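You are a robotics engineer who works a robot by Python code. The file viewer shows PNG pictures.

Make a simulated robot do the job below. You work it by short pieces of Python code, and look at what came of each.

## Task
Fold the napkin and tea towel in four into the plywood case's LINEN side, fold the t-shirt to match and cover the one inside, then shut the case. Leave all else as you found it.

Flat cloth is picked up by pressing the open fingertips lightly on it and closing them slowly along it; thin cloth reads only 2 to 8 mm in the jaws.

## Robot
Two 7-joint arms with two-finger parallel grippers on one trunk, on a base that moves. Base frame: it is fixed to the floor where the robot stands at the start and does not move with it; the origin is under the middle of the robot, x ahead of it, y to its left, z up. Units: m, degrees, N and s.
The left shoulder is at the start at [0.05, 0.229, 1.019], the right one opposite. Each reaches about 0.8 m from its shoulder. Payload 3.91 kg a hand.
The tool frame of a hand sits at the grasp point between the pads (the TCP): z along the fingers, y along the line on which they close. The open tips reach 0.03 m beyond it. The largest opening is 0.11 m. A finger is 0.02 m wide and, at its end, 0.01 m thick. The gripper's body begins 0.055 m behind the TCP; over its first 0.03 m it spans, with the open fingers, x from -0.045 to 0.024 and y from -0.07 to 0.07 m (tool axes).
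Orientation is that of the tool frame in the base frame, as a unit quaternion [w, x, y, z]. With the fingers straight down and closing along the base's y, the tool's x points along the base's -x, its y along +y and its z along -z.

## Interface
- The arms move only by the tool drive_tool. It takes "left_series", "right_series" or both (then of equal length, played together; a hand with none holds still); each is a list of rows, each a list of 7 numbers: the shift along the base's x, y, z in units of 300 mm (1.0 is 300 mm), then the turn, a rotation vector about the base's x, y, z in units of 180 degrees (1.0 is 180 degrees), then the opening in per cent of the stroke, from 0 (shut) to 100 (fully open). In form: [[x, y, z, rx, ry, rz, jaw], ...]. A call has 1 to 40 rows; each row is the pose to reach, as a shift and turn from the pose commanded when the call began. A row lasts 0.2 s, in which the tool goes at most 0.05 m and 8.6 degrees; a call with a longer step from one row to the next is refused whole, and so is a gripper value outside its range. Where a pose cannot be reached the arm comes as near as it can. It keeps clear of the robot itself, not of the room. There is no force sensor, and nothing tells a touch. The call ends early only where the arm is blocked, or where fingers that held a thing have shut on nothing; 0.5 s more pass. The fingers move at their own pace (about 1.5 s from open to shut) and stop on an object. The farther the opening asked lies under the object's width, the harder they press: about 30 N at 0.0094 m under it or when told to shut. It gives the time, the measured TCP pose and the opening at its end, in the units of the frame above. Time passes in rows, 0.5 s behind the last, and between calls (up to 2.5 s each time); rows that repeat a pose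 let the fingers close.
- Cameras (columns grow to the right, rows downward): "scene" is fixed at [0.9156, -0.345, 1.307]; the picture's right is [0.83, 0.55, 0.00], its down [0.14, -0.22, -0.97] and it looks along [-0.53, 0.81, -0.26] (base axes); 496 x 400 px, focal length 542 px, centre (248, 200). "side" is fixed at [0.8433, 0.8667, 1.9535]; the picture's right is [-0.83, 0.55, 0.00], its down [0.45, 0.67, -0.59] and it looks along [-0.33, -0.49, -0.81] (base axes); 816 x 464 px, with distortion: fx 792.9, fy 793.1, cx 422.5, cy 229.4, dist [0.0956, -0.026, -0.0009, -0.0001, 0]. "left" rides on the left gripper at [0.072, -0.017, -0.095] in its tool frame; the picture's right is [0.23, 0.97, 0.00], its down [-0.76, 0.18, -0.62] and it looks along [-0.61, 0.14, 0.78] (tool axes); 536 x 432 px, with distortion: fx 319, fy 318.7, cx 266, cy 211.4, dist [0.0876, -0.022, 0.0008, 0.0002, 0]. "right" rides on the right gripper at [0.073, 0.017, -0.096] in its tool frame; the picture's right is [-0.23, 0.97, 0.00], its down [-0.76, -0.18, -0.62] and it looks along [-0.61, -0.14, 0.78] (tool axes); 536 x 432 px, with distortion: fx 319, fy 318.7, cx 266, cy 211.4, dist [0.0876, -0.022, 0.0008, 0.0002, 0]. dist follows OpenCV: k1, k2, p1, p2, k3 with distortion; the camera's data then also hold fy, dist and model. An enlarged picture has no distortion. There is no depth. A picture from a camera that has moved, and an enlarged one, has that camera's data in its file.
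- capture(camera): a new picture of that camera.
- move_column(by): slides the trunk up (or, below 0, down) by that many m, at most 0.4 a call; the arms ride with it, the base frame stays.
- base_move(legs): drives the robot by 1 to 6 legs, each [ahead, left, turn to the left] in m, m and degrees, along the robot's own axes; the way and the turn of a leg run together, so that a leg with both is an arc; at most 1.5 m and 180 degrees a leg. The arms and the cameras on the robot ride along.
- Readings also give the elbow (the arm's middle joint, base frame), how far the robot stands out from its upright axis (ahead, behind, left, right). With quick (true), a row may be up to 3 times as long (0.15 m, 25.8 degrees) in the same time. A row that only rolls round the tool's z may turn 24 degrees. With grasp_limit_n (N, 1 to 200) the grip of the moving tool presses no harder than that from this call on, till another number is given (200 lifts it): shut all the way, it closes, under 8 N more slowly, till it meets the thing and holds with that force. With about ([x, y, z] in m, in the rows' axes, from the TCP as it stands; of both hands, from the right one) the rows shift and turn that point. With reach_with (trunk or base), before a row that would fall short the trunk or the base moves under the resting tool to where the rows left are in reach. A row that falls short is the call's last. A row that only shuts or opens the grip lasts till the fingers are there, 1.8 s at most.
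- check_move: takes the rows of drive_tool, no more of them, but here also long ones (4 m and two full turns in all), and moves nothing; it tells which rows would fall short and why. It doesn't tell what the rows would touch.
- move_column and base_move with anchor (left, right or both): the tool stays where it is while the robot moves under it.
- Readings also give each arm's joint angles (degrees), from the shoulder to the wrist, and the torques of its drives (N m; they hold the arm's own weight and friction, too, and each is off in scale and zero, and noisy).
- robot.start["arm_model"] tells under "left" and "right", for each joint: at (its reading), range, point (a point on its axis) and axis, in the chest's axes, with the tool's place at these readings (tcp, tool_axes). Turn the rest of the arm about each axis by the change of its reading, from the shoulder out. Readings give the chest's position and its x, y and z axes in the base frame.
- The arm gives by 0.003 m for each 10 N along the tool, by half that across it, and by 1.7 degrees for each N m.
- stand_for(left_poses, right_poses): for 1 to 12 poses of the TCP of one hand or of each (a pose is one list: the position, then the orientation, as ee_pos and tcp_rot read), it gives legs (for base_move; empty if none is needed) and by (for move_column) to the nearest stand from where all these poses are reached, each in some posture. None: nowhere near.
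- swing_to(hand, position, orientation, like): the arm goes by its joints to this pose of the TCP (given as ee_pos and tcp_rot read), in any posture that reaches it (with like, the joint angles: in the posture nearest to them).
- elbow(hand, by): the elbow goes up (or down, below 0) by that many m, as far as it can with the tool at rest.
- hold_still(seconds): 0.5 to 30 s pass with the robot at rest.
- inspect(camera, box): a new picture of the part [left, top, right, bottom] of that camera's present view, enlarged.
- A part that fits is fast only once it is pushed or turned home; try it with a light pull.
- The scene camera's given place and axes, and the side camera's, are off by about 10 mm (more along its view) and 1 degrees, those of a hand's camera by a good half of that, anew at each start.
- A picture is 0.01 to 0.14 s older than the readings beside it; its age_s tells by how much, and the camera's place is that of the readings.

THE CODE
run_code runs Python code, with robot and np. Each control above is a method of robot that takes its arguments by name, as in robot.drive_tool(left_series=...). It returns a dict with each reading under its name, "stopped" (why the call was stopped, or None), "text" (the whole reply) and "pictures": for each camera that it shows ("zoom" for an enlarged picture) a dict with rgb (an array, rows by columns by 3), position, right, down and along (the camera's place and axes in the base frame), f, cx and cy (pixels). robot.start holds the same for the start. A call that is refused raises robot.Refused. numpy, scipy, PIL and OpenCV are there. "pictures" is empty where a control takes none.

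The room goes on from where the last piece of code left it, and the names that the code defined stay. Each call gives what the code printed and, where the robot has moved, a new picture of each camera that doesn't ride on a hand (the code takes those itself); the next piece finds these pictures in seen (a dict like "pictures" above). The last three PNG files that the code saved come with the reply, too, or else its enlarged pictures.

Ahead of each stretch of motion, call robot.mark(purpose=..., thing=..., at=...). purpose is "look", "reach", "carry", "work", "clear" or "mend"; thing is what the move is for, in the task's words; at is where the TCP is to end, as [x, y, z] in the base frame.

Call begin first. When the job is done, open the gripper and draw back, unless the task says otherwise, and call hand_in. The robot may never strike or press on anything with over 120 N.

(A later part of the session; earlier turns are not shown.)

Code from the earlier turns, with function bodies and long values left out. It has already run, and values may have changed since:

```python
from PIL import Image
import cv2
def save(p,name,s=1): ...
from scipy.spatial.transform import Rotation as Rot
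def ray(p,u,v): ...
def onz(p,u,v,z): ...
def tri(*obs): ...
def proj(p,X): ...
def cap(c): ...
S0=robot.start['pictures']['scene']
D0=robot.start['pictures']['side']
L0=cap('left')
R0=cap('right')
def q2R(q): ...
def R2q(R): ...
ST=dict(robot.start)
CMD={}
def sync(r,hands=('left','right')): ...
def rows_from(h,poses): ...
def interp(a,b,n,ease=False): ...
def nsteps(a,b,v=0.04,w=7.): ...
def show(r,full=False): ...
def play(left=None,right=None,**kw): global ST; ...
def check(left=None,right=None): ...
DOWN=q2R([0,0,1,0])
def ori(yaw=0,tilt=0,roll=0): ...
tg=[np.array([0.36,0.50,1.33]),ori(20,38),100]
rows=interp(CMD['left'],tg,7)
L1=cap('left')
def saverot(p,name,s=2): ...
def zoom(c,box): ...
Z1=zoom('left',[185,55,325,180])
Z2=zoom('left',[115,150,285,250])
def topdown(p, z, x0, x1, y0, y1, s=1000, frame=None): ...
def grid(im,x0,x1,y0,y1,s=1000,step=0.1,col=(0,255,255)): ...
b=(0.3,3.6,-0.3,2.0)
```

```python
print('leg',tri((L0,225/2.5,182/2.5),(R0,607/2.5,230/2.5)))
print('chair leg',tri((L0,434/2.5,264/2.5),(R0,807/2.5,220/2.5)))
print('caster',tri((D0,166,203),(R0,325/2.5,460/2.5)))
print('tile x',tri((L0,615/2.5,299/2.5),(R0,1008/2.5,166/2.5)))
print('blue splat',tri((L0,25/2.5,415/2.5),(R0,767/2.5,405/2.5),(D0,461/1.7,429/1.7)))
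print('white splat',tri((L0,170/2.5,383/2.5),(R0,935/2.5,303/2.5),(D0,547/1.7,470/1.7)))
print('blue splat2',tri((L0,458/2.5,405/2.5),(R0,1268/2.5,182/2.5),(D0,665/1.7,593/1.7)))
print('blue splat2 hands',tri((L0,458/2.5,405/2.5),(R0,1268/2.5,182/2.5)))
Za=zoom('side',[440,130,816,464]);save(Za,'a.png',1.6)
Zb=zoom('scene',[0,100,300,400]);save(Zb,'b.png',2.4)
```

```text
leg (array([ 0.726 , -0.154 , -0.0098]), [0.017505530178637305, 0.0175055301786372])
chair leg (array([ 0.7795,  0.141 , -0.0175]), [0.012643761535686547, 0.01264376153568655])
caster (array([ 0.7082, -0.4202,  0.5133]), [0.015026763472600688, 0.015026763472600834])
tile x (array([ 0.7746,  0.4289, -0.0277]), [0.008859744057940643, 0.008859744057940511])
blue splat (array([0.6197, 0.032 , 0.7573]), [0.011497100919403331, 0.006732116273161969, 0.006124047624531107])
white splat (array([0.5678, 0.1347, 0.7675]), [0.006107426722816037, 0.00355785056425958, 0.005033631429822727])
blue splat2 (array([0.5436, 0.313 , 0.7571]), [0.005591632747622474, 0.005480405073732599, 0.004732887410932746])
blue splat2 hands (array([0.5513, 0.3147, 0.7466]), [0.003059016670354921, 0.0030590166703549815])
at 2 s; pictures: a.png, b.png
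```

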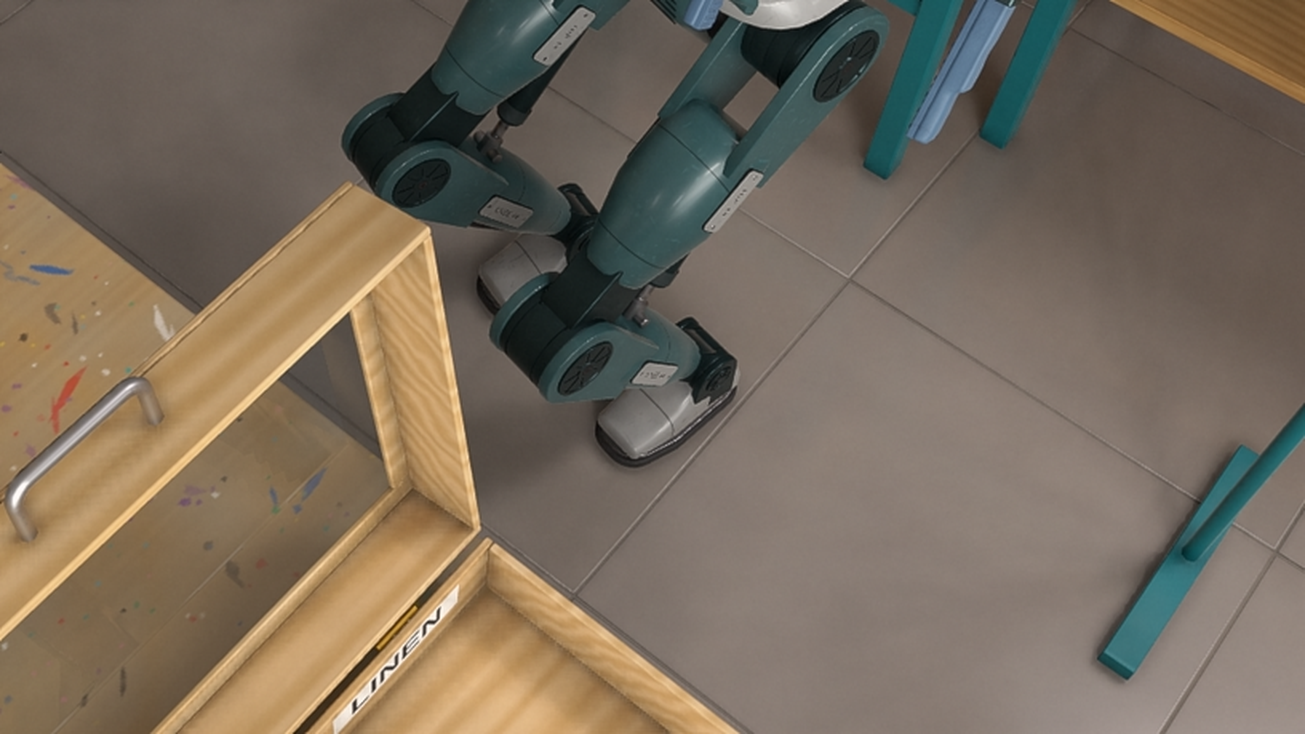

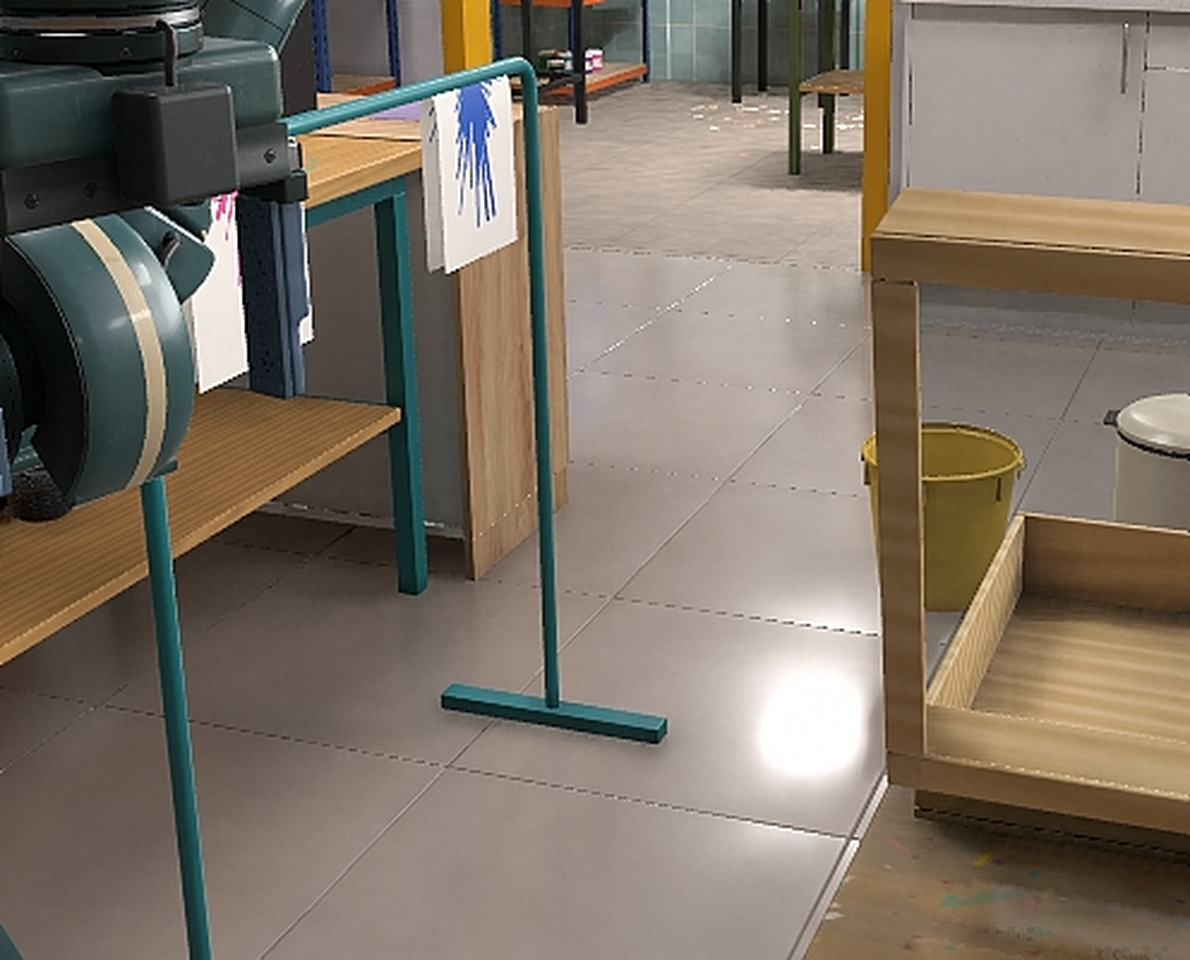

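```python
print('toe',onz(Za,600/1.6,440/1.6,0.02),'heel',onz(Za,737/1.6,375/1.6,0.02),'rack',onz(Za,1112/1.6,665/1.6,0.02),onz(Za,1250/1.6,450/1.6,0.03),'tile',onz(Za,575/1.6,596/1.6,0),onz(Za,849/1.6,279/1.6,0))
from scipy.optimize import least_squares
AM=robot.start['arm_model']
def fk(h,q,allp=False):
    m=AM[h]; R=np.eye(3); t=np.zeros(3); pts=[]
    for i in range(7):
        a=np.array(m['axis'][i],float);a/=np.linalg.norm(a);p=np.array(m['point'][i])
        pts.append(R@p+t)
        th=np.radians(q[i]-m['at'][i]);K=np.array([[0,-a[2],a[1]],[a[2],0,-a[0]],[-a[1],a[0],0]])
        Ri=np.eye(3)+np.sin(th)*K+(1-np.cos(th))*K@K
        t=R@(p-Ri@p)+t;R=R@Ri
    tcp=R@np.array(m['tcp'])+t; Rt=R@np.array(m['tool_axes']).T
    return (tcp,Rt,pts) if allp else (tcp,Rt)
print(fk('left',ST['left_joint angles']),CMD['left'][1].as_matrix())
def ik(h,p,R,q0,wm=0.002):
    rg=np.array(AM[h]['range']);Rm=R.as_matrix();mid=rg.mean(1);hw=(rg[:,1]-rg[:,0])/2
    def f(q):
        t,Rt=fk(h,q)
        return np.r_[(t-p)*10,Rot.from_matrix(Rt@Rm.T).as_rotvec()*2,wm*10*((q-mid)/hw)**3]
    s=least_squares(f,np.clip(q0,rg[:,0]+1,rg[:,1]-1),bounds=(rg[:,0],rg[:,1]),x_scale=30)
    return s.x,np.linalg.norm(s.fun[:6])
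rng=np.random.default_rng(0)
def iks(h,p,R,n=20):
    rg=np.array(AM[h]['range']);out=[]
    for i in range(n):
        q,e=ik(h,np.array(p),R,rng.uniform(rg[:,0],rg[:,1]))
        if e<0.02 and not any(np.abs(q-o).max()<15 for o in out): out.append(q)
    return out
for p in ([0.42,0.15,-0.33],[0.36,0.18,0.25],[0.55,0.15,-0.33]):
  for h,s in (('left',1),('right',-1)):
    pp=np.array(p)*[1,s,1]
    for q in iks(h,pp,DOWN): print(h,pp,np.round(q),'elbow',fk(h,q,True)[2][3])
```

```text
toe [0.0212 0.12   0.02  ] heel [-0.1836  0.1423  0.02  ] rack [-0.2893  0.6801  0.02  ] [-0.6376  0.5815  0.03  ] tile [0.1675 0.2633 0.    ] [-0.4184  0.1029  0.    ]
(array([0.3603, 0.5001, 0.312 ]), array([[-0.7388, -0.3439,  0.5797],
       [-0.2719,  0.939 ,  0.2106],
       [-0.6168, -0.002 , -0.7872]])) [[-0.7405 -0.342   0.5785]
 [-0.2695  0.9397  0.2106]
 [-0.6157 -0.     -0.788 ]]
left [ 0.42  0.15 -0.33] [ 73.  40. -94. 105.  73. -79.  67.] elbow [ 0.2886  0.4128 -0.0761]
left [ 0.42  0.15 -0.33] [  78.   39. -101.  105. -104.   75. -112.] elbow [ 0.2952  0.4109 -0.0575]
right [ 0.42 -0.15 -0.33] [ 73.  40. -94. 105.  73. -79.  67.] elbow [ 0.2886 -0.4128 -0.0762]
right [ 0.42 -0.15 -0.33] [  78.   39. -101.  105. -104.   75. -112.] elbow [ 0.2952 -0.4108 -0.0576]
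left [0.36 0.18 0.25] [ 170.   14. -144.   63.  -19.  115. -153.] elbow [0.1211 0.2925 0.2957]
left [0.36 0.18 0.25] [ 170.   14. -144.   63.  161. -115.   27.] elbow [0.121  0.2925 0.2957]
right [ 0.36 -0.18  0.25] [ 170.   14. -144.   63.  161. -115.   27.] elbow [ 0.1211 -0.2925  0.2956]
right [ 0.36 -0.18  0.25] [ 170.   14. -144.   63.  -19.  115. -153.] elbow [ 0.1211 -0.2923  0.2957]
left [ 0.55  0.15 -0.33] [  79.   25.  -98.   69.  -95.   75. -134.] elbow [ 0.3333  0.3421 -0.0588]
left [ 0.55  0.15 -0.33] [ 74.  25. -90.  69.  79. -79.  45.] elbow [ 0.3279  0.3433 -0.0788]
left [ 0.55  0.15 -0.33] [ 42. -23.  20.  69. 149. 105. 171.] elbow [ 0.2576  0.1141 -0.2005]
right [ 0.55 -0.15 -0.33] [ 74.  25. -90.  69.  79. -79.  45.] elbow [ 0.3279 -0.3432 -0.0789]
right [ 0.55 -0.15 -0.33] [  79.   25.  -98.   69.  -95.   75. -135.] elbow [ 0.3333 -0.342  -0.0589]
at 2 s; pictures: none, as the robot has not moved
```

```python
robot.mark(purpose='reach',thing='napkin',at=[0.80,0.86,1.31])
r=robot.move_column(by=0.18); sync(r); show(r); print(r['stands out'])
r=robot.base_move(legs=[[0.04,0.80,0],[-0.05,0.48,-75],[0,0.42,0]]); ST=r; sync(r); show(r,True)
R2=cap('right');L2=cap('left')
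saverot(R2,'a.png',2.5);saverot(L2,'b.png',2)
```

```text
t 4.7 stopped None base [0.002, -0.0006, 0.0] chest z 1.1987
  left [0.3597, 0.5004, 1.5094] err [0. 0. 0.] rerr 0.0 w 0.11 q [5.7, 140.4, 22.5, 58.2, 122.8, -96.2, 9.7]
  right [0.4139, 0.007, 1.3106] err [0. 0. 0.] rerr 0.0 w 0.11 q [143.6, 3.7, -113.3, 67.5, -34.5, 98.2, -123.7]
[0.46, 0.3, 0.58, 0.3]
t 20.2 stopped None base [0.6718, 1.2836, -74.5] chest z 1.1987
  left [1.246, 1.0655, 1.5098] err [0. 0. 0.] rerr 0.0 w 0.11 q [5.6, 140.4, 22.6, 58.1, 122.8, -96.1, 9.7]
  right [0.7854, 0.8822, 1.3112] err [0. 0. 0.] rerr 0.0 w 0.11 q [143.6, 3.7, -113.3, 67.4, -34.5, 98.2, -123.8]
clock: 20.2
left_ee_pos: [1.246, 1.0655, 1.5098]
left_tcp_rot: [0.29, 0.432, 0.841, -0.15]
left_width: 0.11
left_joint angles: [5.6, 140.4, 22.6, 58.1, 122.8, -96.1, 9.7]
left_joint torques: [3.53, 8.83, 2.05, -3.01, -0.17, 0.51, 0.05]
left_elbow: [1.0859, 1.3481, 1.4429]
right_ee_pos: [0.7854, 0.8822, 1.3112]
right_tcp_rot: [-0.004, 0.607, 0.795, 0.001]
right_width: 0.11
right_joint angles: [143.6, 3.7, -113.3, 67.4, -34.5, 98.2, -123.8]
right_joint torques: [7.36, 4.37, 4.79, -5.14, 0.0, -0.01, 0.07]
right_elbow: [0.5109, 0.9851, 1.4441]
trunk travel left (down, up): [-0.419, 0.084]
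robot x, y, heading: [0.6718, 1.2836, -74.5]
stands out: [0.46, 0.3, 0.58, 0.3]
chest position: [0.6681, 1.2784, 1.1987]
chest axes: [[0.2675, -0.9636, 0.0], [0.9636, 0.2675, 0.0003], [-0.0002, -0.0001, 1.0]]
cut short: leg 2
at 20 s; pictures: scene, side, a.png, b.png
```

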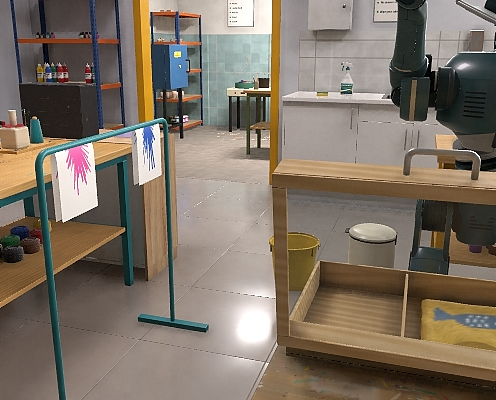

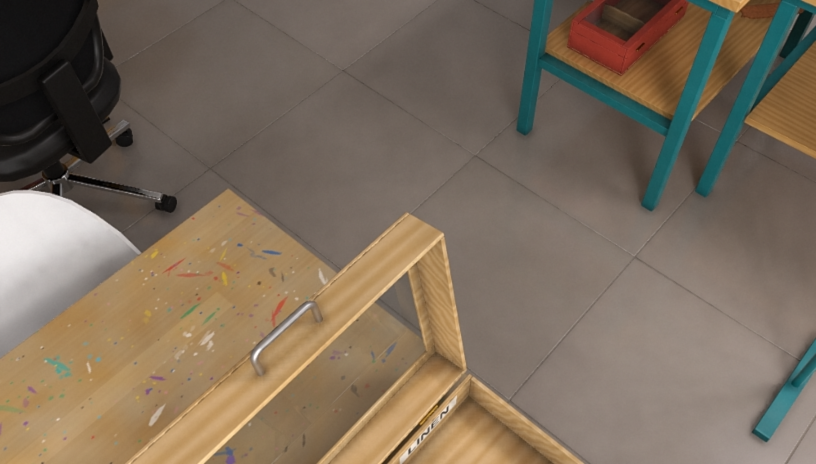

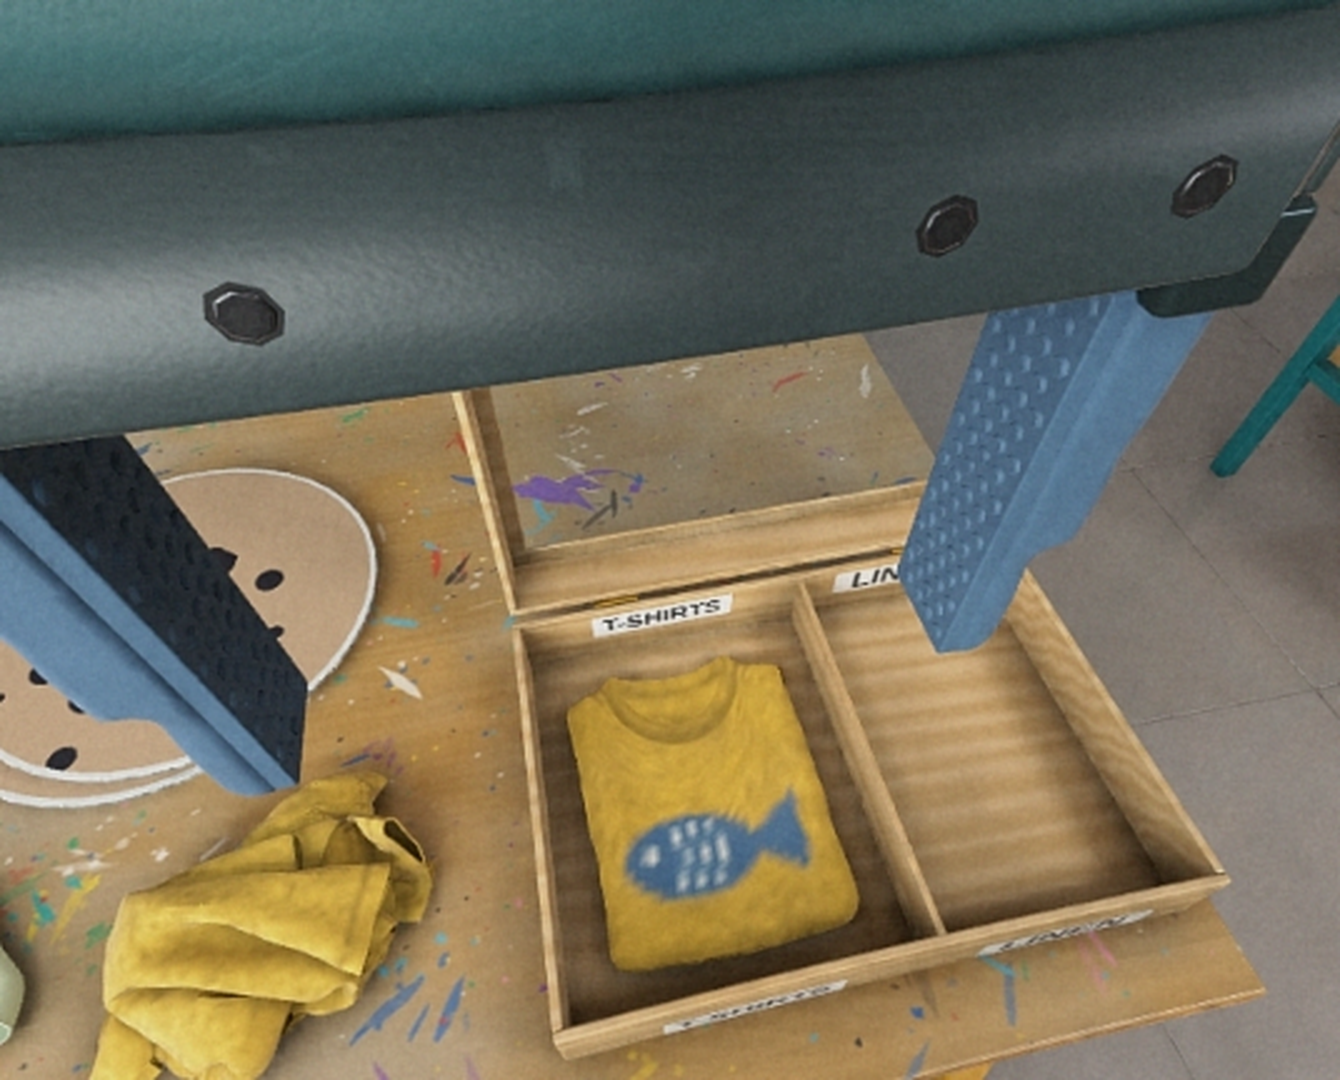

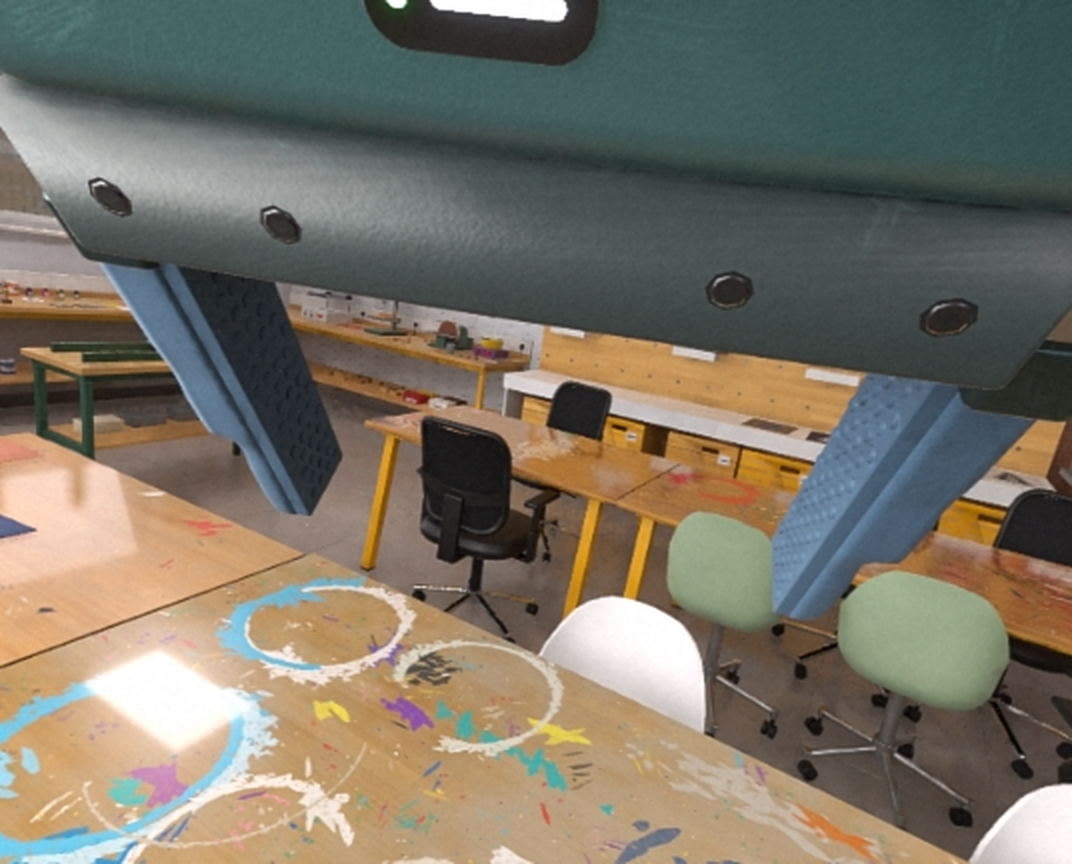

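```python
def un(u,v,s=2.5,W=536,H=432): return (W-u/s-0.5,H-v/s-0.5)   # pixel in a turned, scaled picture -> raw
HD=-74.8
T0=np.array([0.367,0.79,0]);RW=Rot.from_euler('z',HD,degrees=True)
def w2b(P): return RW.apply(np.array(P,float))+T0
def b2w(P): return RW.inv().apply(np.array(P,float)-T0)
for n,obs in dict(tcorner=[(R2,*un(1265,990)),(L0,1260/2.5,306/2.5)],
  caseFR=[(R2,*un(1228,878)),(L0,1200/2.5,397/2.5),(S0,800/2.5,650/2.5)],
  caseFL=[(R2,*un(556,1045)),(L1,797/2.5,211/2.5)],
  caseBL=[(R2,*un(513,628)),(L1,497/2.5,127/2.5)],
  divF=[(R2,*un(941,933)),(S0,1018/2.5,686/2.5)],
  fishtail=[(R2,*un(793,790)),(S0,1086/2.5,800/2.5)],
  fishhead=[(R2,*un(624,865)),(L1,730/2.5,113/2.5)],
  white=[(R2,*un(866,380)),(R0,935/2.5,303/2.5),(L0,170/2.5,383/2.5)],
  red=[(R2,*un(788,381)),(R0,940/2.5,430/2.5)],
  blue=[(R2,*un(452,1010)),(L1,717/2.5,208/2.5)],
  ).items():
    x,e=tri(*obs);print(n,b2w(x),np.round(e,4))
b=(-0.1,0.8,-0.05,1.0)
Image.fromarray(grid(topdown(R2,0.755,*b,s=1100,frame=w2b),*b,s=1100)).save('a.png')
Zc=zoom('right',[150,20,340,190]);saverot(Zc,'b.png',2)
Zd=zoom('right',[350,0,536,140]);saverot(Zd,'c.png',2)
```

```text
tcorner [-0.02    0.0051  0.7384] [0.0069 0.0069]
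caseFR [0.0429 0.0238 0.8225] [0.0109 0.0123 0.0144]
caseFL [0.0431 0.5006 0.8148] [0.0067 0.0067]
caseBL [0.3527 0.4971 0.8262] [0.0091 0.0091]
divF [0.0412 0.2264 0.8204] [0.011 0.011]
fishtail [0.1683 0.2856 0.7817] [0.0079 0.0079]
fishhead [0.1465 0.4388 0.7838] [0.0052 0.0052]
white [0.6822 0.029  0.7472] [0.0112 0.0012 0.0106]
red [0.7032 0.1223 0.7375] [0.0046 0.0046]
blue [0.0979 0.5761 0.7752] [0.02 0.02]
at 20 s; pictures: a.png, b.png, c.png
```

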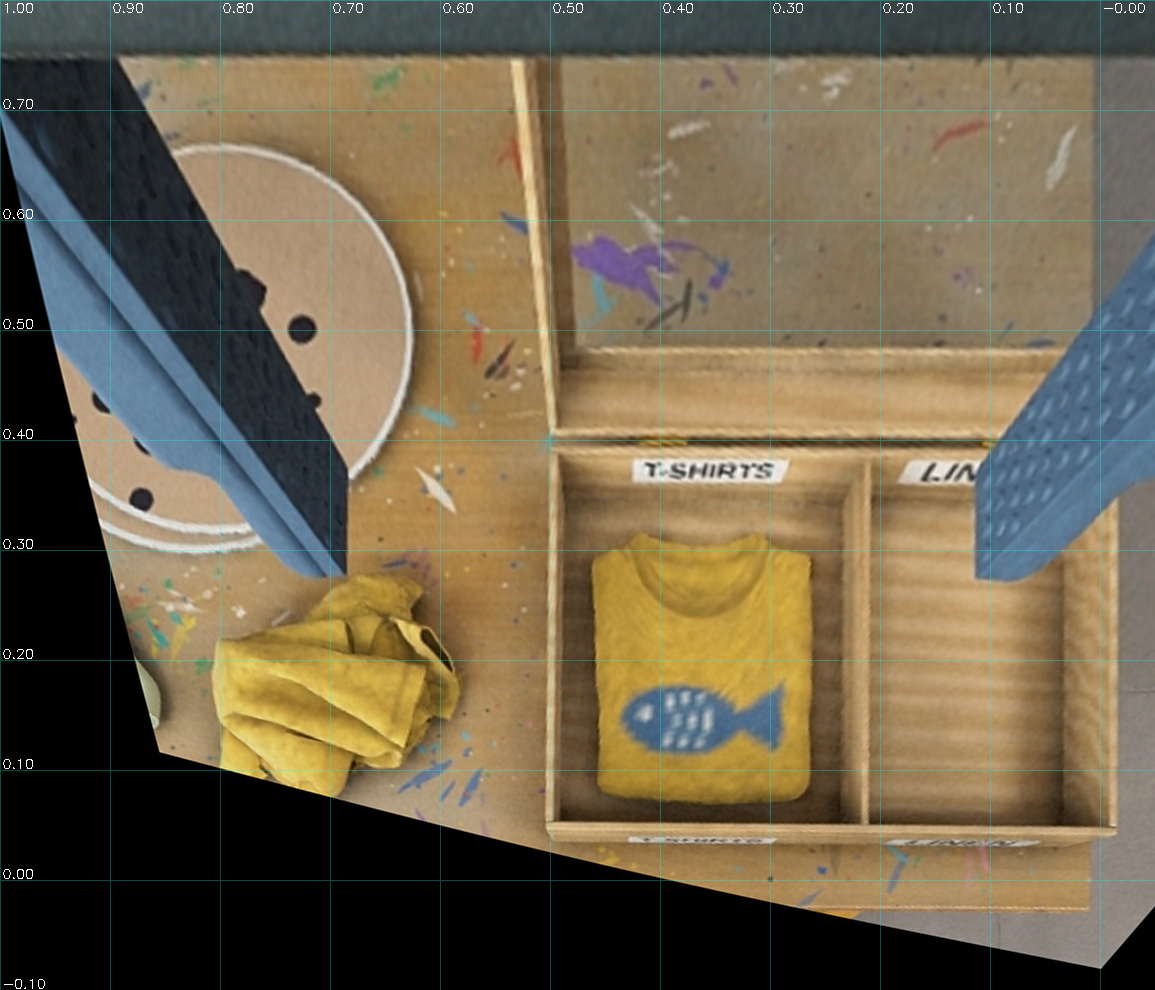

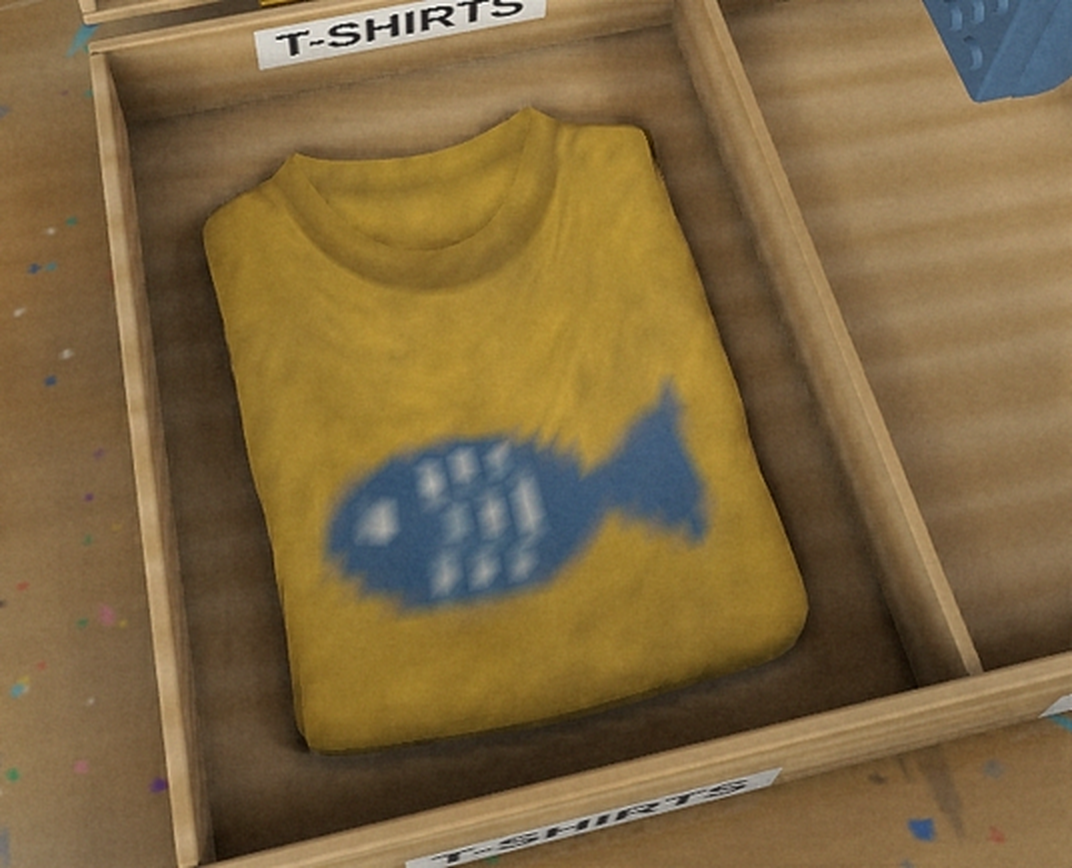

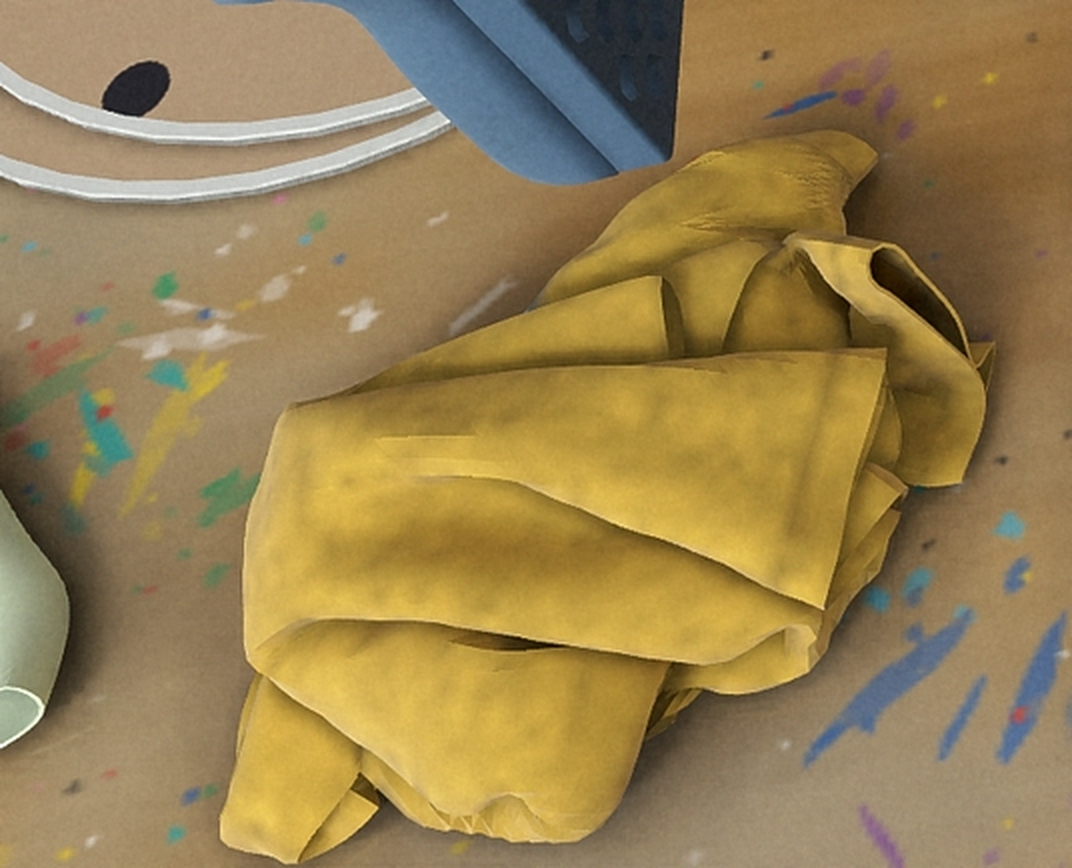

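```python
def basew(r=None):
    r=r or ST; x,y,h=r['robot x, y, heading']; p=b2w([x,y,0]); return np.array([p[0],p[1],h-HD])
def leg_to(X,Y,H=0):
    b=basew(); d=Rot.from_euler('z',-(b[2]+H)/2,degrees=True).apply([X-b[0],Y-b[1],0]); return [float(d[0]),float(d[1]),float(H-b[2])]
print(basew())
robot.mark(purpose='reach',thing='napkin',at=w2b([0.03,1.26,1.31]).tolist())
r=robot.base_move(legs=[leg_to(-0.385,1.27)]); ST=r; sync(r); show(r); print(basew())
R3=cap('right')
saverot(R3,'a.png',2.5)
b=(-0.1,0.8,0.7,1.8)
Image.fromarray(grid(topdown(R3,0.745,*b,s=1100,frame=w2b),*b,s=1100)).save('b.png')
```

```text
[-0.3964  0.4236  0.3   ]
t 27.8 stopped None base [1.4831, 1.4858, -75.1] chest z 1.1991
  left [2.0583, 1.2667, 1.5097] err [0. 0. 0.] rerr 0.0 w 0.11 q [5.6, 140.4, 22.6, 58.1, 122.8, -96.2, 9.7]
  right [1.5959, 1.0881, 1.3111] err [0. 0. 0.] rerr 0.0 w 0.11 q [143.6, 3.7, -113.3, 67.4, -34.5, 98.2, -123.8]
[-0.3788  1.2595 -0.3   ]
at 28 s; pictures: scene, side, a.png, b.png
```

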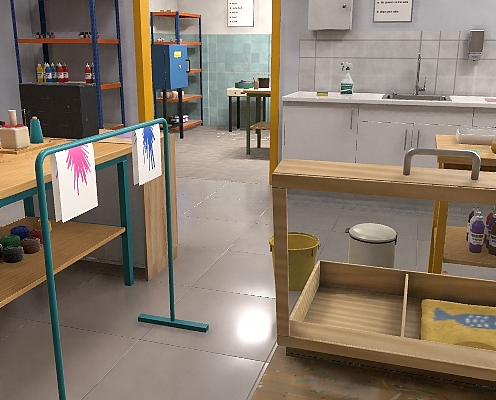

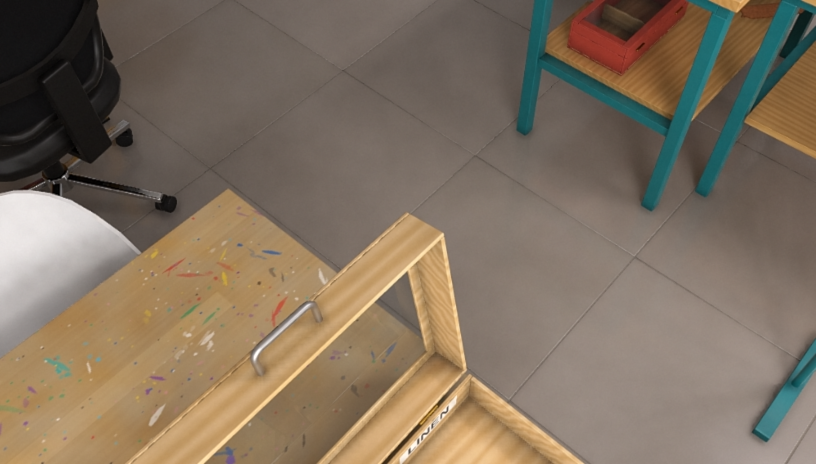

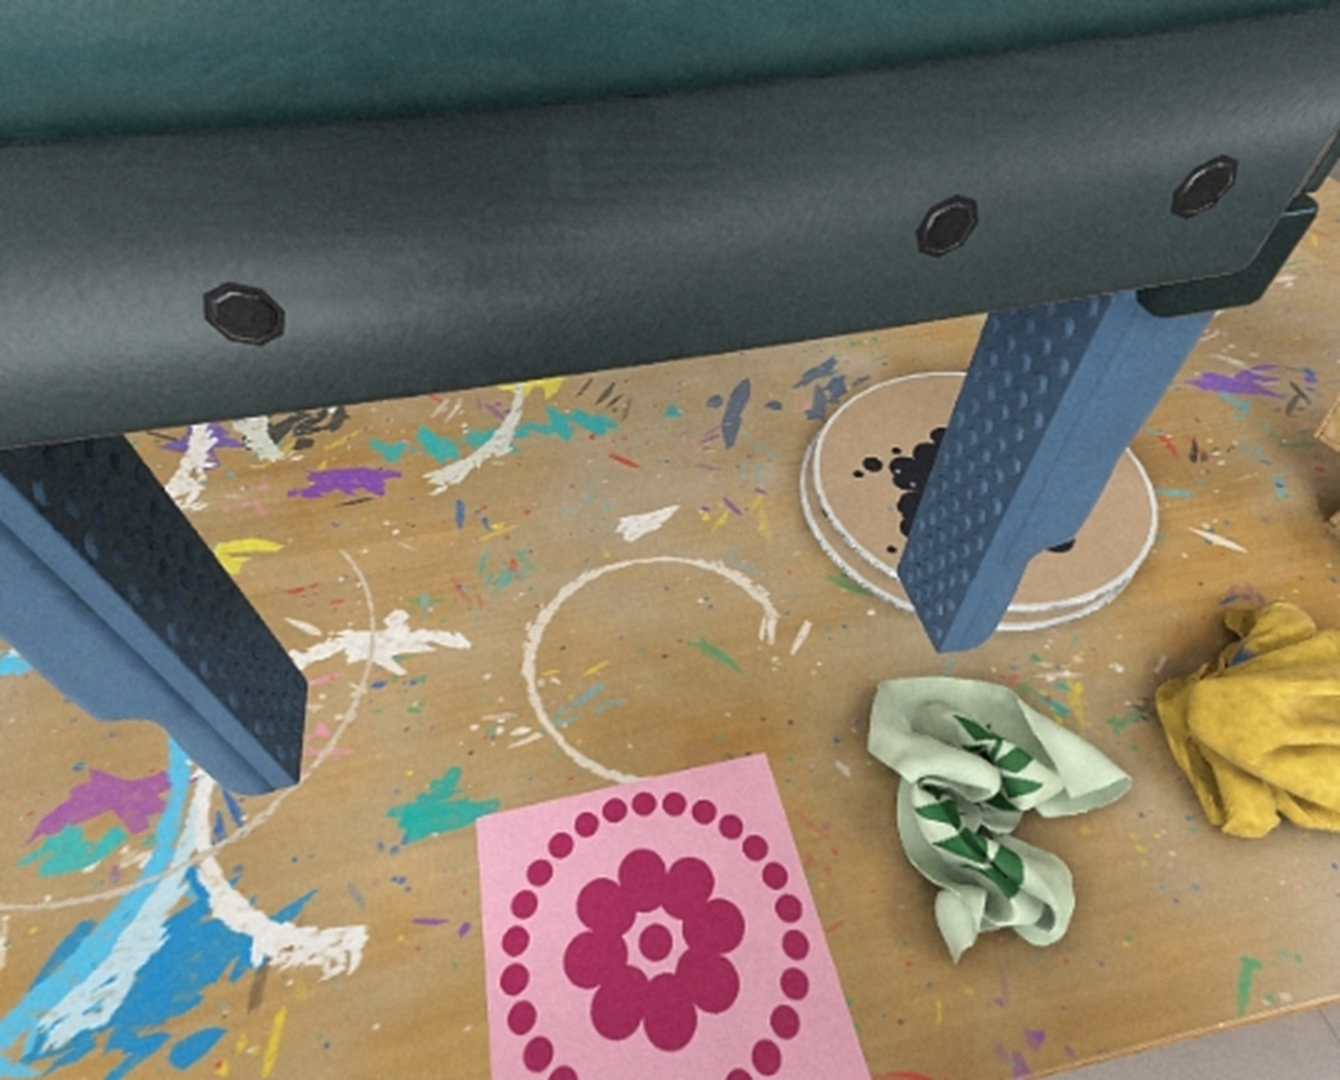

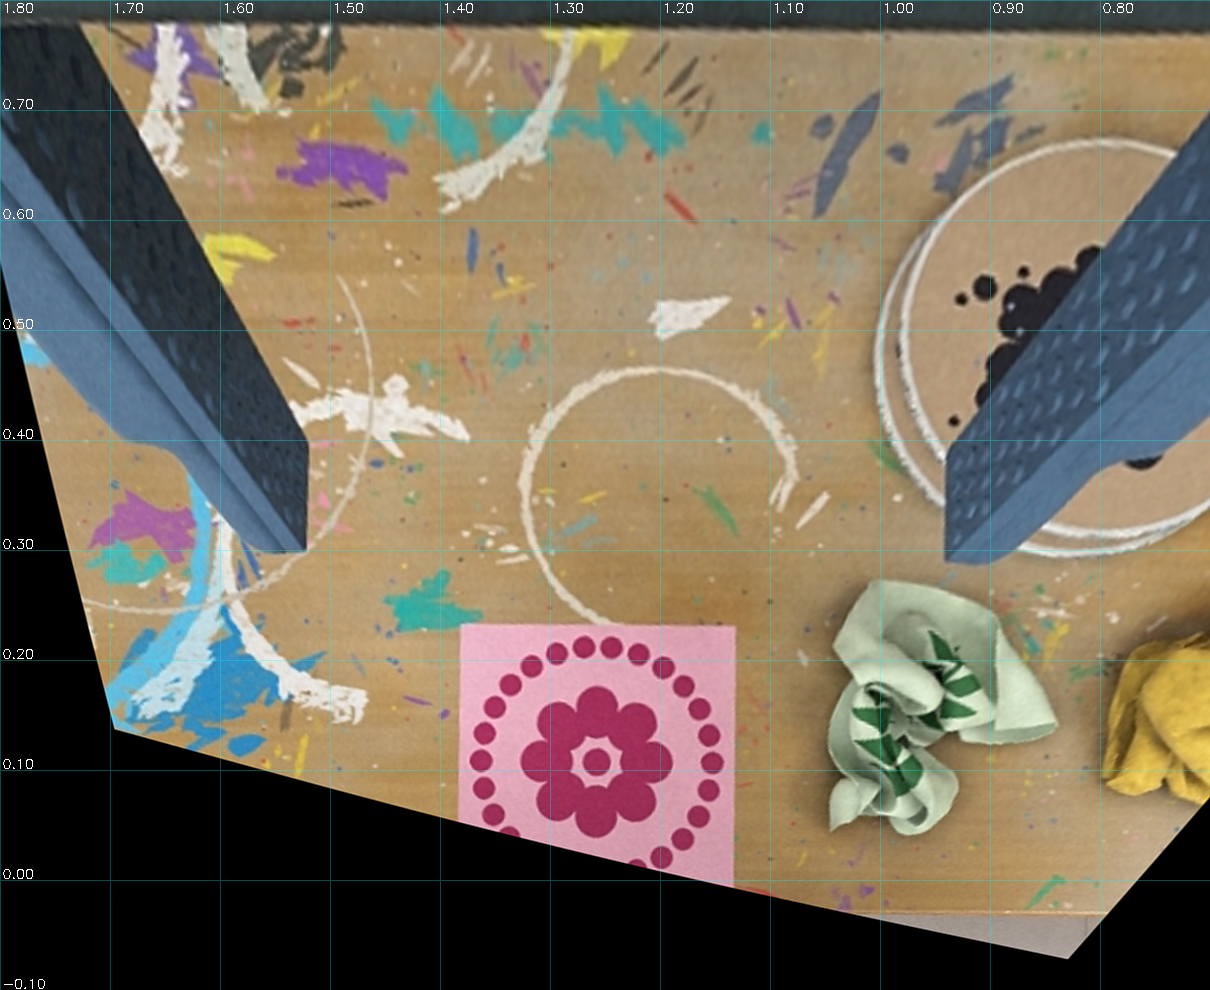

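```python
def toolcam(h):
    s=1 if h=='left' else -1
    return None
def camtool(p,r,h):
    R=q2R(r[h+'_tcp_rot']);t=np.array(r[h+'_ee_pos'])
    return R.inv().apply(p['position']-t),R.inv().apply(np.array([p['right'],p['down'],p['along']]))
rr=robot.capture(camera='right');print(rr.keys())
for h in ('left','right'):
    p=cap(h);print(h,camtool(p,ST,h))
    R=q2R(ST[h+'_tcp_rot']);t=np.array(ST[h+'_ee_pos'])
    pts=np.array([[x,y,0.03] for y in(-0.055,0.055) for x in (0.01,-0.01)])
    print(proj(p,R.apply(pts)+t))
ims=[]
for h,boxes in (('right',[[135,160,195,220],[390,105,450,165]]),('left',[[105,110,165,170],[350,160,410,220]])):
    for bx in boxes:
        z=zoom(h,bx);ims.append(z)
print([ (z['f'],z['cx'],z['cy']) for z in ims])
FZ=ims
Image.fromarray(np.vstack([np.hstack([ims[0]['rgb'],ims[1]['rgb']]),np.hstack([ims[2]['rgb'],ims[3]['rgb']])])).save('a.png')
```

```text
dict_keys(['stopped', 'text', 'taken', 'pictures'])
left (array([ 0.0723, -0.0164, -0.0953]), array([[ 0.2282,  0.9736,  0.0001],
       [-0.761 ,  0.1785, -0.6237],
       [-0.6073,  0.1423,  0.7817]]))
[[136.7109 117.4903]
 [137.8826 160.4289]
 [388.4771 171.4842]
 [369.2797 205.6593]]
right (array([ 0.072 ,  0.0166, -0.0961]), array([[-0.2261,  0.9741, -0.0007],
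       [-0.7614, -0.1772, -0.6235],
       [-0.6074, -0.1405,  0.7818]]))
[[142.631  170.0338]
 [161.7734 204.2645]
 [393.5415 116.4794]
 [392.4204 159.3677]]
[(2317.7, 993.7, 371.7), (2342.5, -836.0, 766.6), (2333.1, 1208.3, 731.2), (2320.8, -550.7, 371.7)]
at 28 s; pictures: a.png
```

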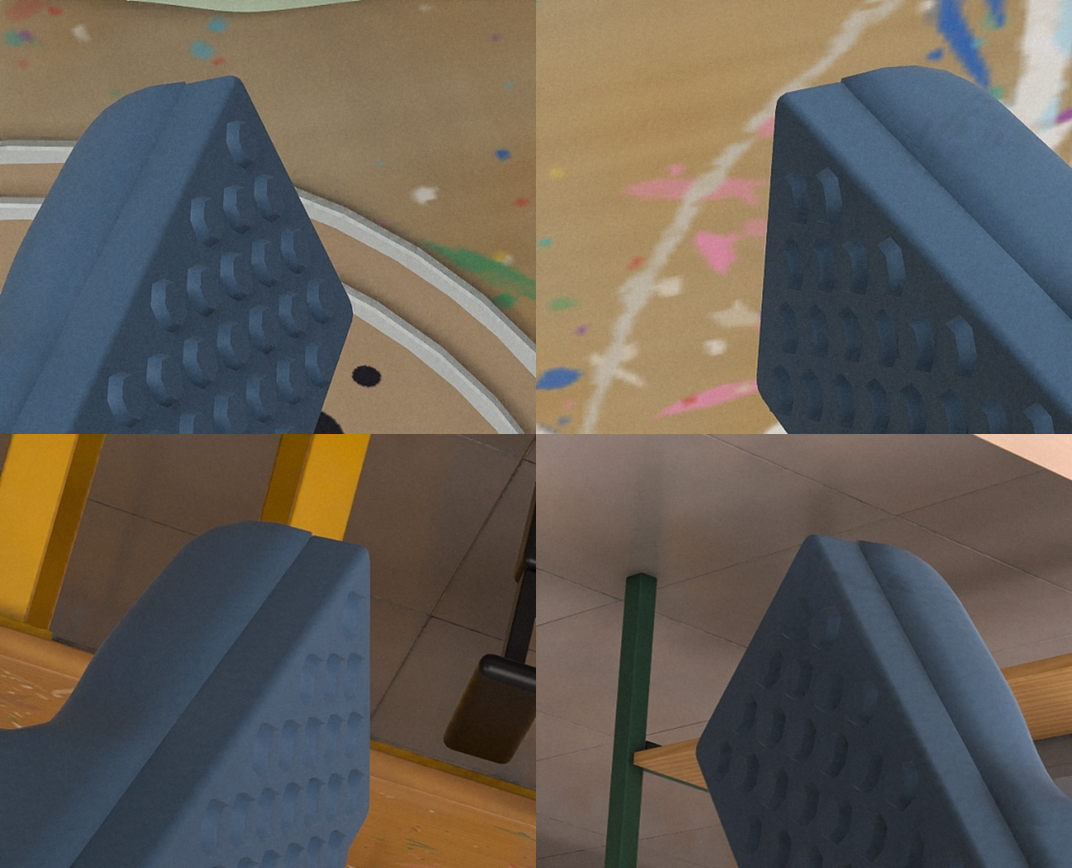

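```python
CAL={'left':np.zeros(6),'right':np.zeros(6)}
def corr(p,c):
    q=dict(p);M=np.array([p['right'],p['down'],p['along']],float).T
    q['position']=np.array(p['position'])+M@c[:3];M2=M@Rot.from_rotvec(c[3:]).as_matrix()
    q['right'],q['down'],q['along']=M2.T
    return q
def rays(p,uv):
    fx=p['f']; fy=p.get('fy',fx)
    K=np.array([[fx,0,p['cx']],[0,fy,p['cy']],[0,0,1.]])
    xy=cv2.undistortPoints(np.array(uv,float).reshape(-1,1,2),K,np.array(p.get('dist',np.zeros(5)),float)).reshape(-1,2)
    return np.c_[xy,np.ones(len(xy))]
def hit(p,n,z):
    d=n@np.array([p['right'],p['down'],p['along']]);o=np.array(p['position'])
    return o+d*((z-o[2])/d[:,2])[:,None]
# gripper masks (open fingers)
def gmask(h):
    m=np.ones((432,536),np.uint8)
    if h=='right':
        polys=[[(0,320),(20,310),(95,215),(140,165),(168,165),(184,205),(150,300),(536,245),(536,432),(0,432)],[(410,112),(445,108),(536,165),(536,260),(480,262),(407,162)]]
    else:
        polys=[[(0,215),(20,212),(80,145),(122,116),(156,120),(156,168),(112,240),(392,283),(360,204),(378,168),(402,170),(440,210),(490,295),(536,320),(536,432),(0,432)]]
    for P in polys: cv2.fillPoly(m,[np.array(P,np.int32)],0)
    return m
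L3=cap('left')
PICS=[('left',L0),('right',R0),('left',L1),('right',R2),('left',L2),('right',R3),('left',L3)]
ZT=0.745
EXC=[(-0.1,0.56,-0.1,0.56),(0.27,0.70,0.60,1.03),(0.0,0.32,0.55,1.08)]
def tdpair(h,p,b,s,mask=None):
    q=corr(p,CAL[h]);im=topdown(q,ZT,*b,s=s,frame=w2b)
    q2=dict(q);q2['rgb']=(gmask(h) if mask is None else mask)*255;m=topdown(q2,ZT,*b,s=s,frame=w2b)>250
    return q,im,m
def matches(A,B,b=(-0.02,0.94,0.01,2.1),s=600,ps=18,sr=20,step=24,thr=0.8,ma=None,mb=None):
    qa,ia,ma=tdpair(*A,b,s,ma);qb,ib,mb=tdpair(*B,b,s,mb)
    def pre(im):
        f=cv2.GaussianBlur(im.astype('f4'),(0,0),1.2);return f-cv2.GaussianBlur(f,(0,0),10)
    fa,fb=pre(ia),pre(ib);out=[]
    H,W=ma.shape
    for i in range(ps+sr,H-ps-sr,step):
        for j in range(ps+sr,W-ps-sr,step):
            X=b[1]-i/s;Y=b[3]-j/s
            if any(e[0]<X<e[1] and e[2]<Y<e[3] for e in EXC): continue
            if not ma[i-ps:i+ps+1,j-ps:j+ps+1].all() or not mb[i-ps-6:i+ps+7,j-ps-6:j+ps+7].all(): continue
            t=fa[i-ps:i+ps+1,j-ps:j+ps+1]
            if t.std()<5: continue
            r=cv2.matchTemplate(fb[i-ps-sr:i+ps+sr+1,j-ps-sr:j+ps+sr+1],t,cv2.TM_CCOEFF_NORMED)
            _,mx,_,(u,v)=cv2.minMaxLoc(r)
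            if mx<thr or min(u,v)<1 or max(u,v)>2*sr-1: continue
            du=0.5*(r[v,u-1]-r[v,u+1])/(r[v,u-1]-2*mx+r[v,u+1]);dv=0.5*(r[v-1,u]-r[v+1,u])/(r[v-1,u]-2*mx+r[v+1,u])
            Pa=w2b([X,Y,ZT]);Pb=w2b([X-(v+dv-sr)/s,Y-(u+du-sr)/s,ZT])
            out.append([*proj(qa,Pa)[0],*proj(qb,Pb)[0]])
    return np.array(out)
FOB={}
for h,(za,zb),uv,pts in (('right',FZ[:2],[(237,73),(355,313),(778-536,92),(755-536,388)],None),('left',FZ[2:],[(371,546-434),(370,815-434),(808-536,531-434),(694-536,755-434)],None)):
    n=np.vstack([rays(za,uv[:2]),rays(zb,uv[2:])])
    R=q2R(ST[h+'_tcp_rot']);t=np.array(ST[h+'_ee_pos'])
    FOB[h]=(n,za,R,t)
def solve(MS,verbose=True):
    global ZT
    N=len(PICS)
    pre=[(i,j,rays(PICS[i][1],m[:,:2]),rays(PICS[j][1],m[:,2:])) for (i,j),m in MS.items() if len(m)>2]
    def f(x,rep=False):
        C={'left':x[:6],'right':x[6:12]};z=x[12];hw,tz,hy=x[13:16];res=[x[:3]/0.007,x[3:6]/0.01,x[6:9]/0.007,x[9:12]/0.01,[(hw-0.01)/0.001,(tz-0.03)/0.0007,(hy-0.055)/0.0007]]
        Q=[]
        for k,(h,p) in enumerate(PICS):
            e=x[16+6*k:22+6*k];Q.append(corr(corr(p,C[h]),e));res+=[e[:3]/0.002,e[3:]/0.003]
        for h in C:
            n,p,R,t=FOB[h];q=corr(p,C[h])
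            P=R.apply([[a,y,tz] for y in(-hy,hy) for a in (hw,-hw)])+t-q['position']
            c=P@np.array([q['right'],q['down'],q['along']]).T
            e=((c[:,:2]/c[:,2:]-n[:,:2])*319).ravel();res.append(e/0.7)
            if rep: print(h,'finger px',np.round(e,1))
        for i,j,na,nb in pre:
            d=(hit(Q[i],na,z)-hit(Q[j],nb,z))[:,:2];w=min(1,np.sqrt(15/len(d)))
            e=d.ravel()/0.002;res.append(w*e/(1+e*e/4)**0.25)
            if rep: print(i,j,len(d),'med mm',np.round(np.median(np.linalg.norm(d,axis=1))*1000,1))
        return np.concatenate(res)
    x0=np.r_[CAL['left'],CAL['right'],ZT,0.01,0.03,0.055,np.zeros(6*N)]
    s=least_squares(f,x0,x_scale=0.005);x=s.x
    CAL['left'],CAL['right'],ZT=x[:6],x[6:12],x[12]
    f(x,verbose);cov=np.linalg.inv(s.jac.T@s.jac)
    print('L',x[:3]*1000,np.degrees(x[3:6]),'R',x[6:9]*1000,np.degrees(x[9:12]),'ZT',ZT,'+-',np.sqrt(cov[12,12]),x[13:16])
    return x
for it in range(2):
    MS={(i,j):matches(PICS[i],PICS[j]) for i in range(len(PICS)) for j in range(i+1,len(PICS))}
    X_=solve(MS,it==1)
```

```text
L [ -1.0094   0.9994 -11.7318] [0.1536 0.02   0.2429] R [-9.7362 -2.1307  0.8286] [-0.8489  0.5833 -0.2634] ZT 0.7545699023388757 +- 0.002209091261364151 [0.0097 0.0299 0.0549]
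left finger px [ 0.1 -0.  -0.1  0.2  0.1  0.1 -0.2 -0.3]
right finger px [-0.2 -0.   0.1 -0.3 -0.   0.   0.1  0.1]
2 4 18 med mm 0.6
2 5 54 med mm 1.3
4 5 52 med mm 0.5
4 6 33 med mm 1.1
L [ -1.1024   1.0207 -11.5912] [0.1652 0.0446 0.288 ] R [-9.9242 -2.0511  1.0407] [-0.8061  0.6502 -0.2352] ZT 0.7537821728308014 +- 0.0021198674281877154 [0.0097 0.0299 0.0549]
at 28 s; pictures: none, as the robot has not moved
```

```python
def cc(h): 
    p=cap(h); q=corr(p,CAL[h]); q['raw']=p; q['h']=h; return q
def cz(h,box):
    p=zoom(h,box); q=corr(p,CAL[h]); q['h']=h; return q
def W(p,u,v,z=None): return b2w(onz(p,u,v,ZT if z is None else z))
q3=corr(R3,CAL['right']);q1=corr(L1,CAL['left'])
for uv in [(477,817),(765,753),(491,1078),(870,1078),(655,942),(1020,1078),(1338,998)]: print(W(q3,*un(*uv)))
def wori(yaw=0,tilt=0,roll=0,lean=0):
    # yaw about z in table frame; tilt>0 fingers toward +X; lean>0 fingers toward +Y (both about table axes)
    return RW*Rot.from_euler('y',-tilt,degrees=True)*Rot.from_euler('x',lean,degrees=True)*Rot.from_euler('z',yaw,degrees=True)*DOWN
def P(X,Y,tip,yaw=0,tilt=0,lean=0,j=100):
    # pose whose fingertip centre is at (X,Y,ZT+tip)
    R=wori(yaw,tilt,0,lean); return [w2b([X,Y,ZT+tip])-R.apply([0,0,0.03]),R,j]
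def tipw(h,r=None):
    r=r or ST; R=q2R(r[h+'_tcp_rot']); return b2w(np.array(r[h+'_ee_pos'])+R.apply([0,0,0.03]))-[0,0,ZT]
def chest(X=None,Y=None,z=None):
    if X is None:
        return np.array(ST['chest position']),Rot.from_matrix(np.array(ST['chest axes']).T)
    return w2b([X,Y,z]),RW
def ikw(h,pose,q0,ch=None):
    c,Rc=ch or chest(); return ik(h,Rc.inv().apply(pose[0]-c),Rc.inv()*pose[1],np.array(q0,float))
ch=chest(-0.27,1.26,1.199)
for h,Y,yw in (('left',1.36,-90),('right',1.155,90)):
    q=[75,35,-95,95,75,-79,-23]
    for X,tip,tl in ((0.215,0.13,0),(0.215,0,0),(0.1,0.11,20),(-0.01,0.01,40)):
        q,e=ikw(h,P(X,Y,tip,yw,tl),q,ch);print(h,np.round(q),round(e,3),fk(h,q,True)[2][3])
```

```text
[0.237  1.3751 0.7538]
[0.2361 1.1287 0.7538]
[0.0587 1.3764 0.7538]
[0.0018 1.1292 0.7538]
[0.1128 1.2527 0.7538]
[-0.0185  1.0321  0.7538]
[-0.0193  0.7963  0.7538]
left [ 82.  27. -96.  89.  83. -80. -27.] 0.0 [ 0.3316  0.3532 -0.0423]
left [ 61.  22. -88.  76.  66. -75. -34.] 0.0 [ 0.3088  0.3284 -0.1403]
left [  73.   36. -101.  128.   46.  -84.    7.] 0.0 [ 0.2997  0.3965 -0.0783]
left [-19.  28. -56. 128. -36. -75. -26.] 0.0 [-0.0291  0.3619 -0.2694]
right [ 82.  28. -96.  89.  83. -80. -28.] 0.0 [ 0.3299 -0.357  -0.0424]
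right [ 61.  23. -88.  76.  66. -75. -34.] 0.0 [ 0.3074 -0.3321 -0.1401]
right [  73.   37. -101.  128.   46.  -84.    6.] 0.0 [ 0.2956 -0.4017 -0.0797]
right [-18.  30. -56. 128. -36. -75. -25.] 0.0 [-0.0274 -0.3678 -0.2669]
at 28 s; pictures: none, as the robot has not moved
```

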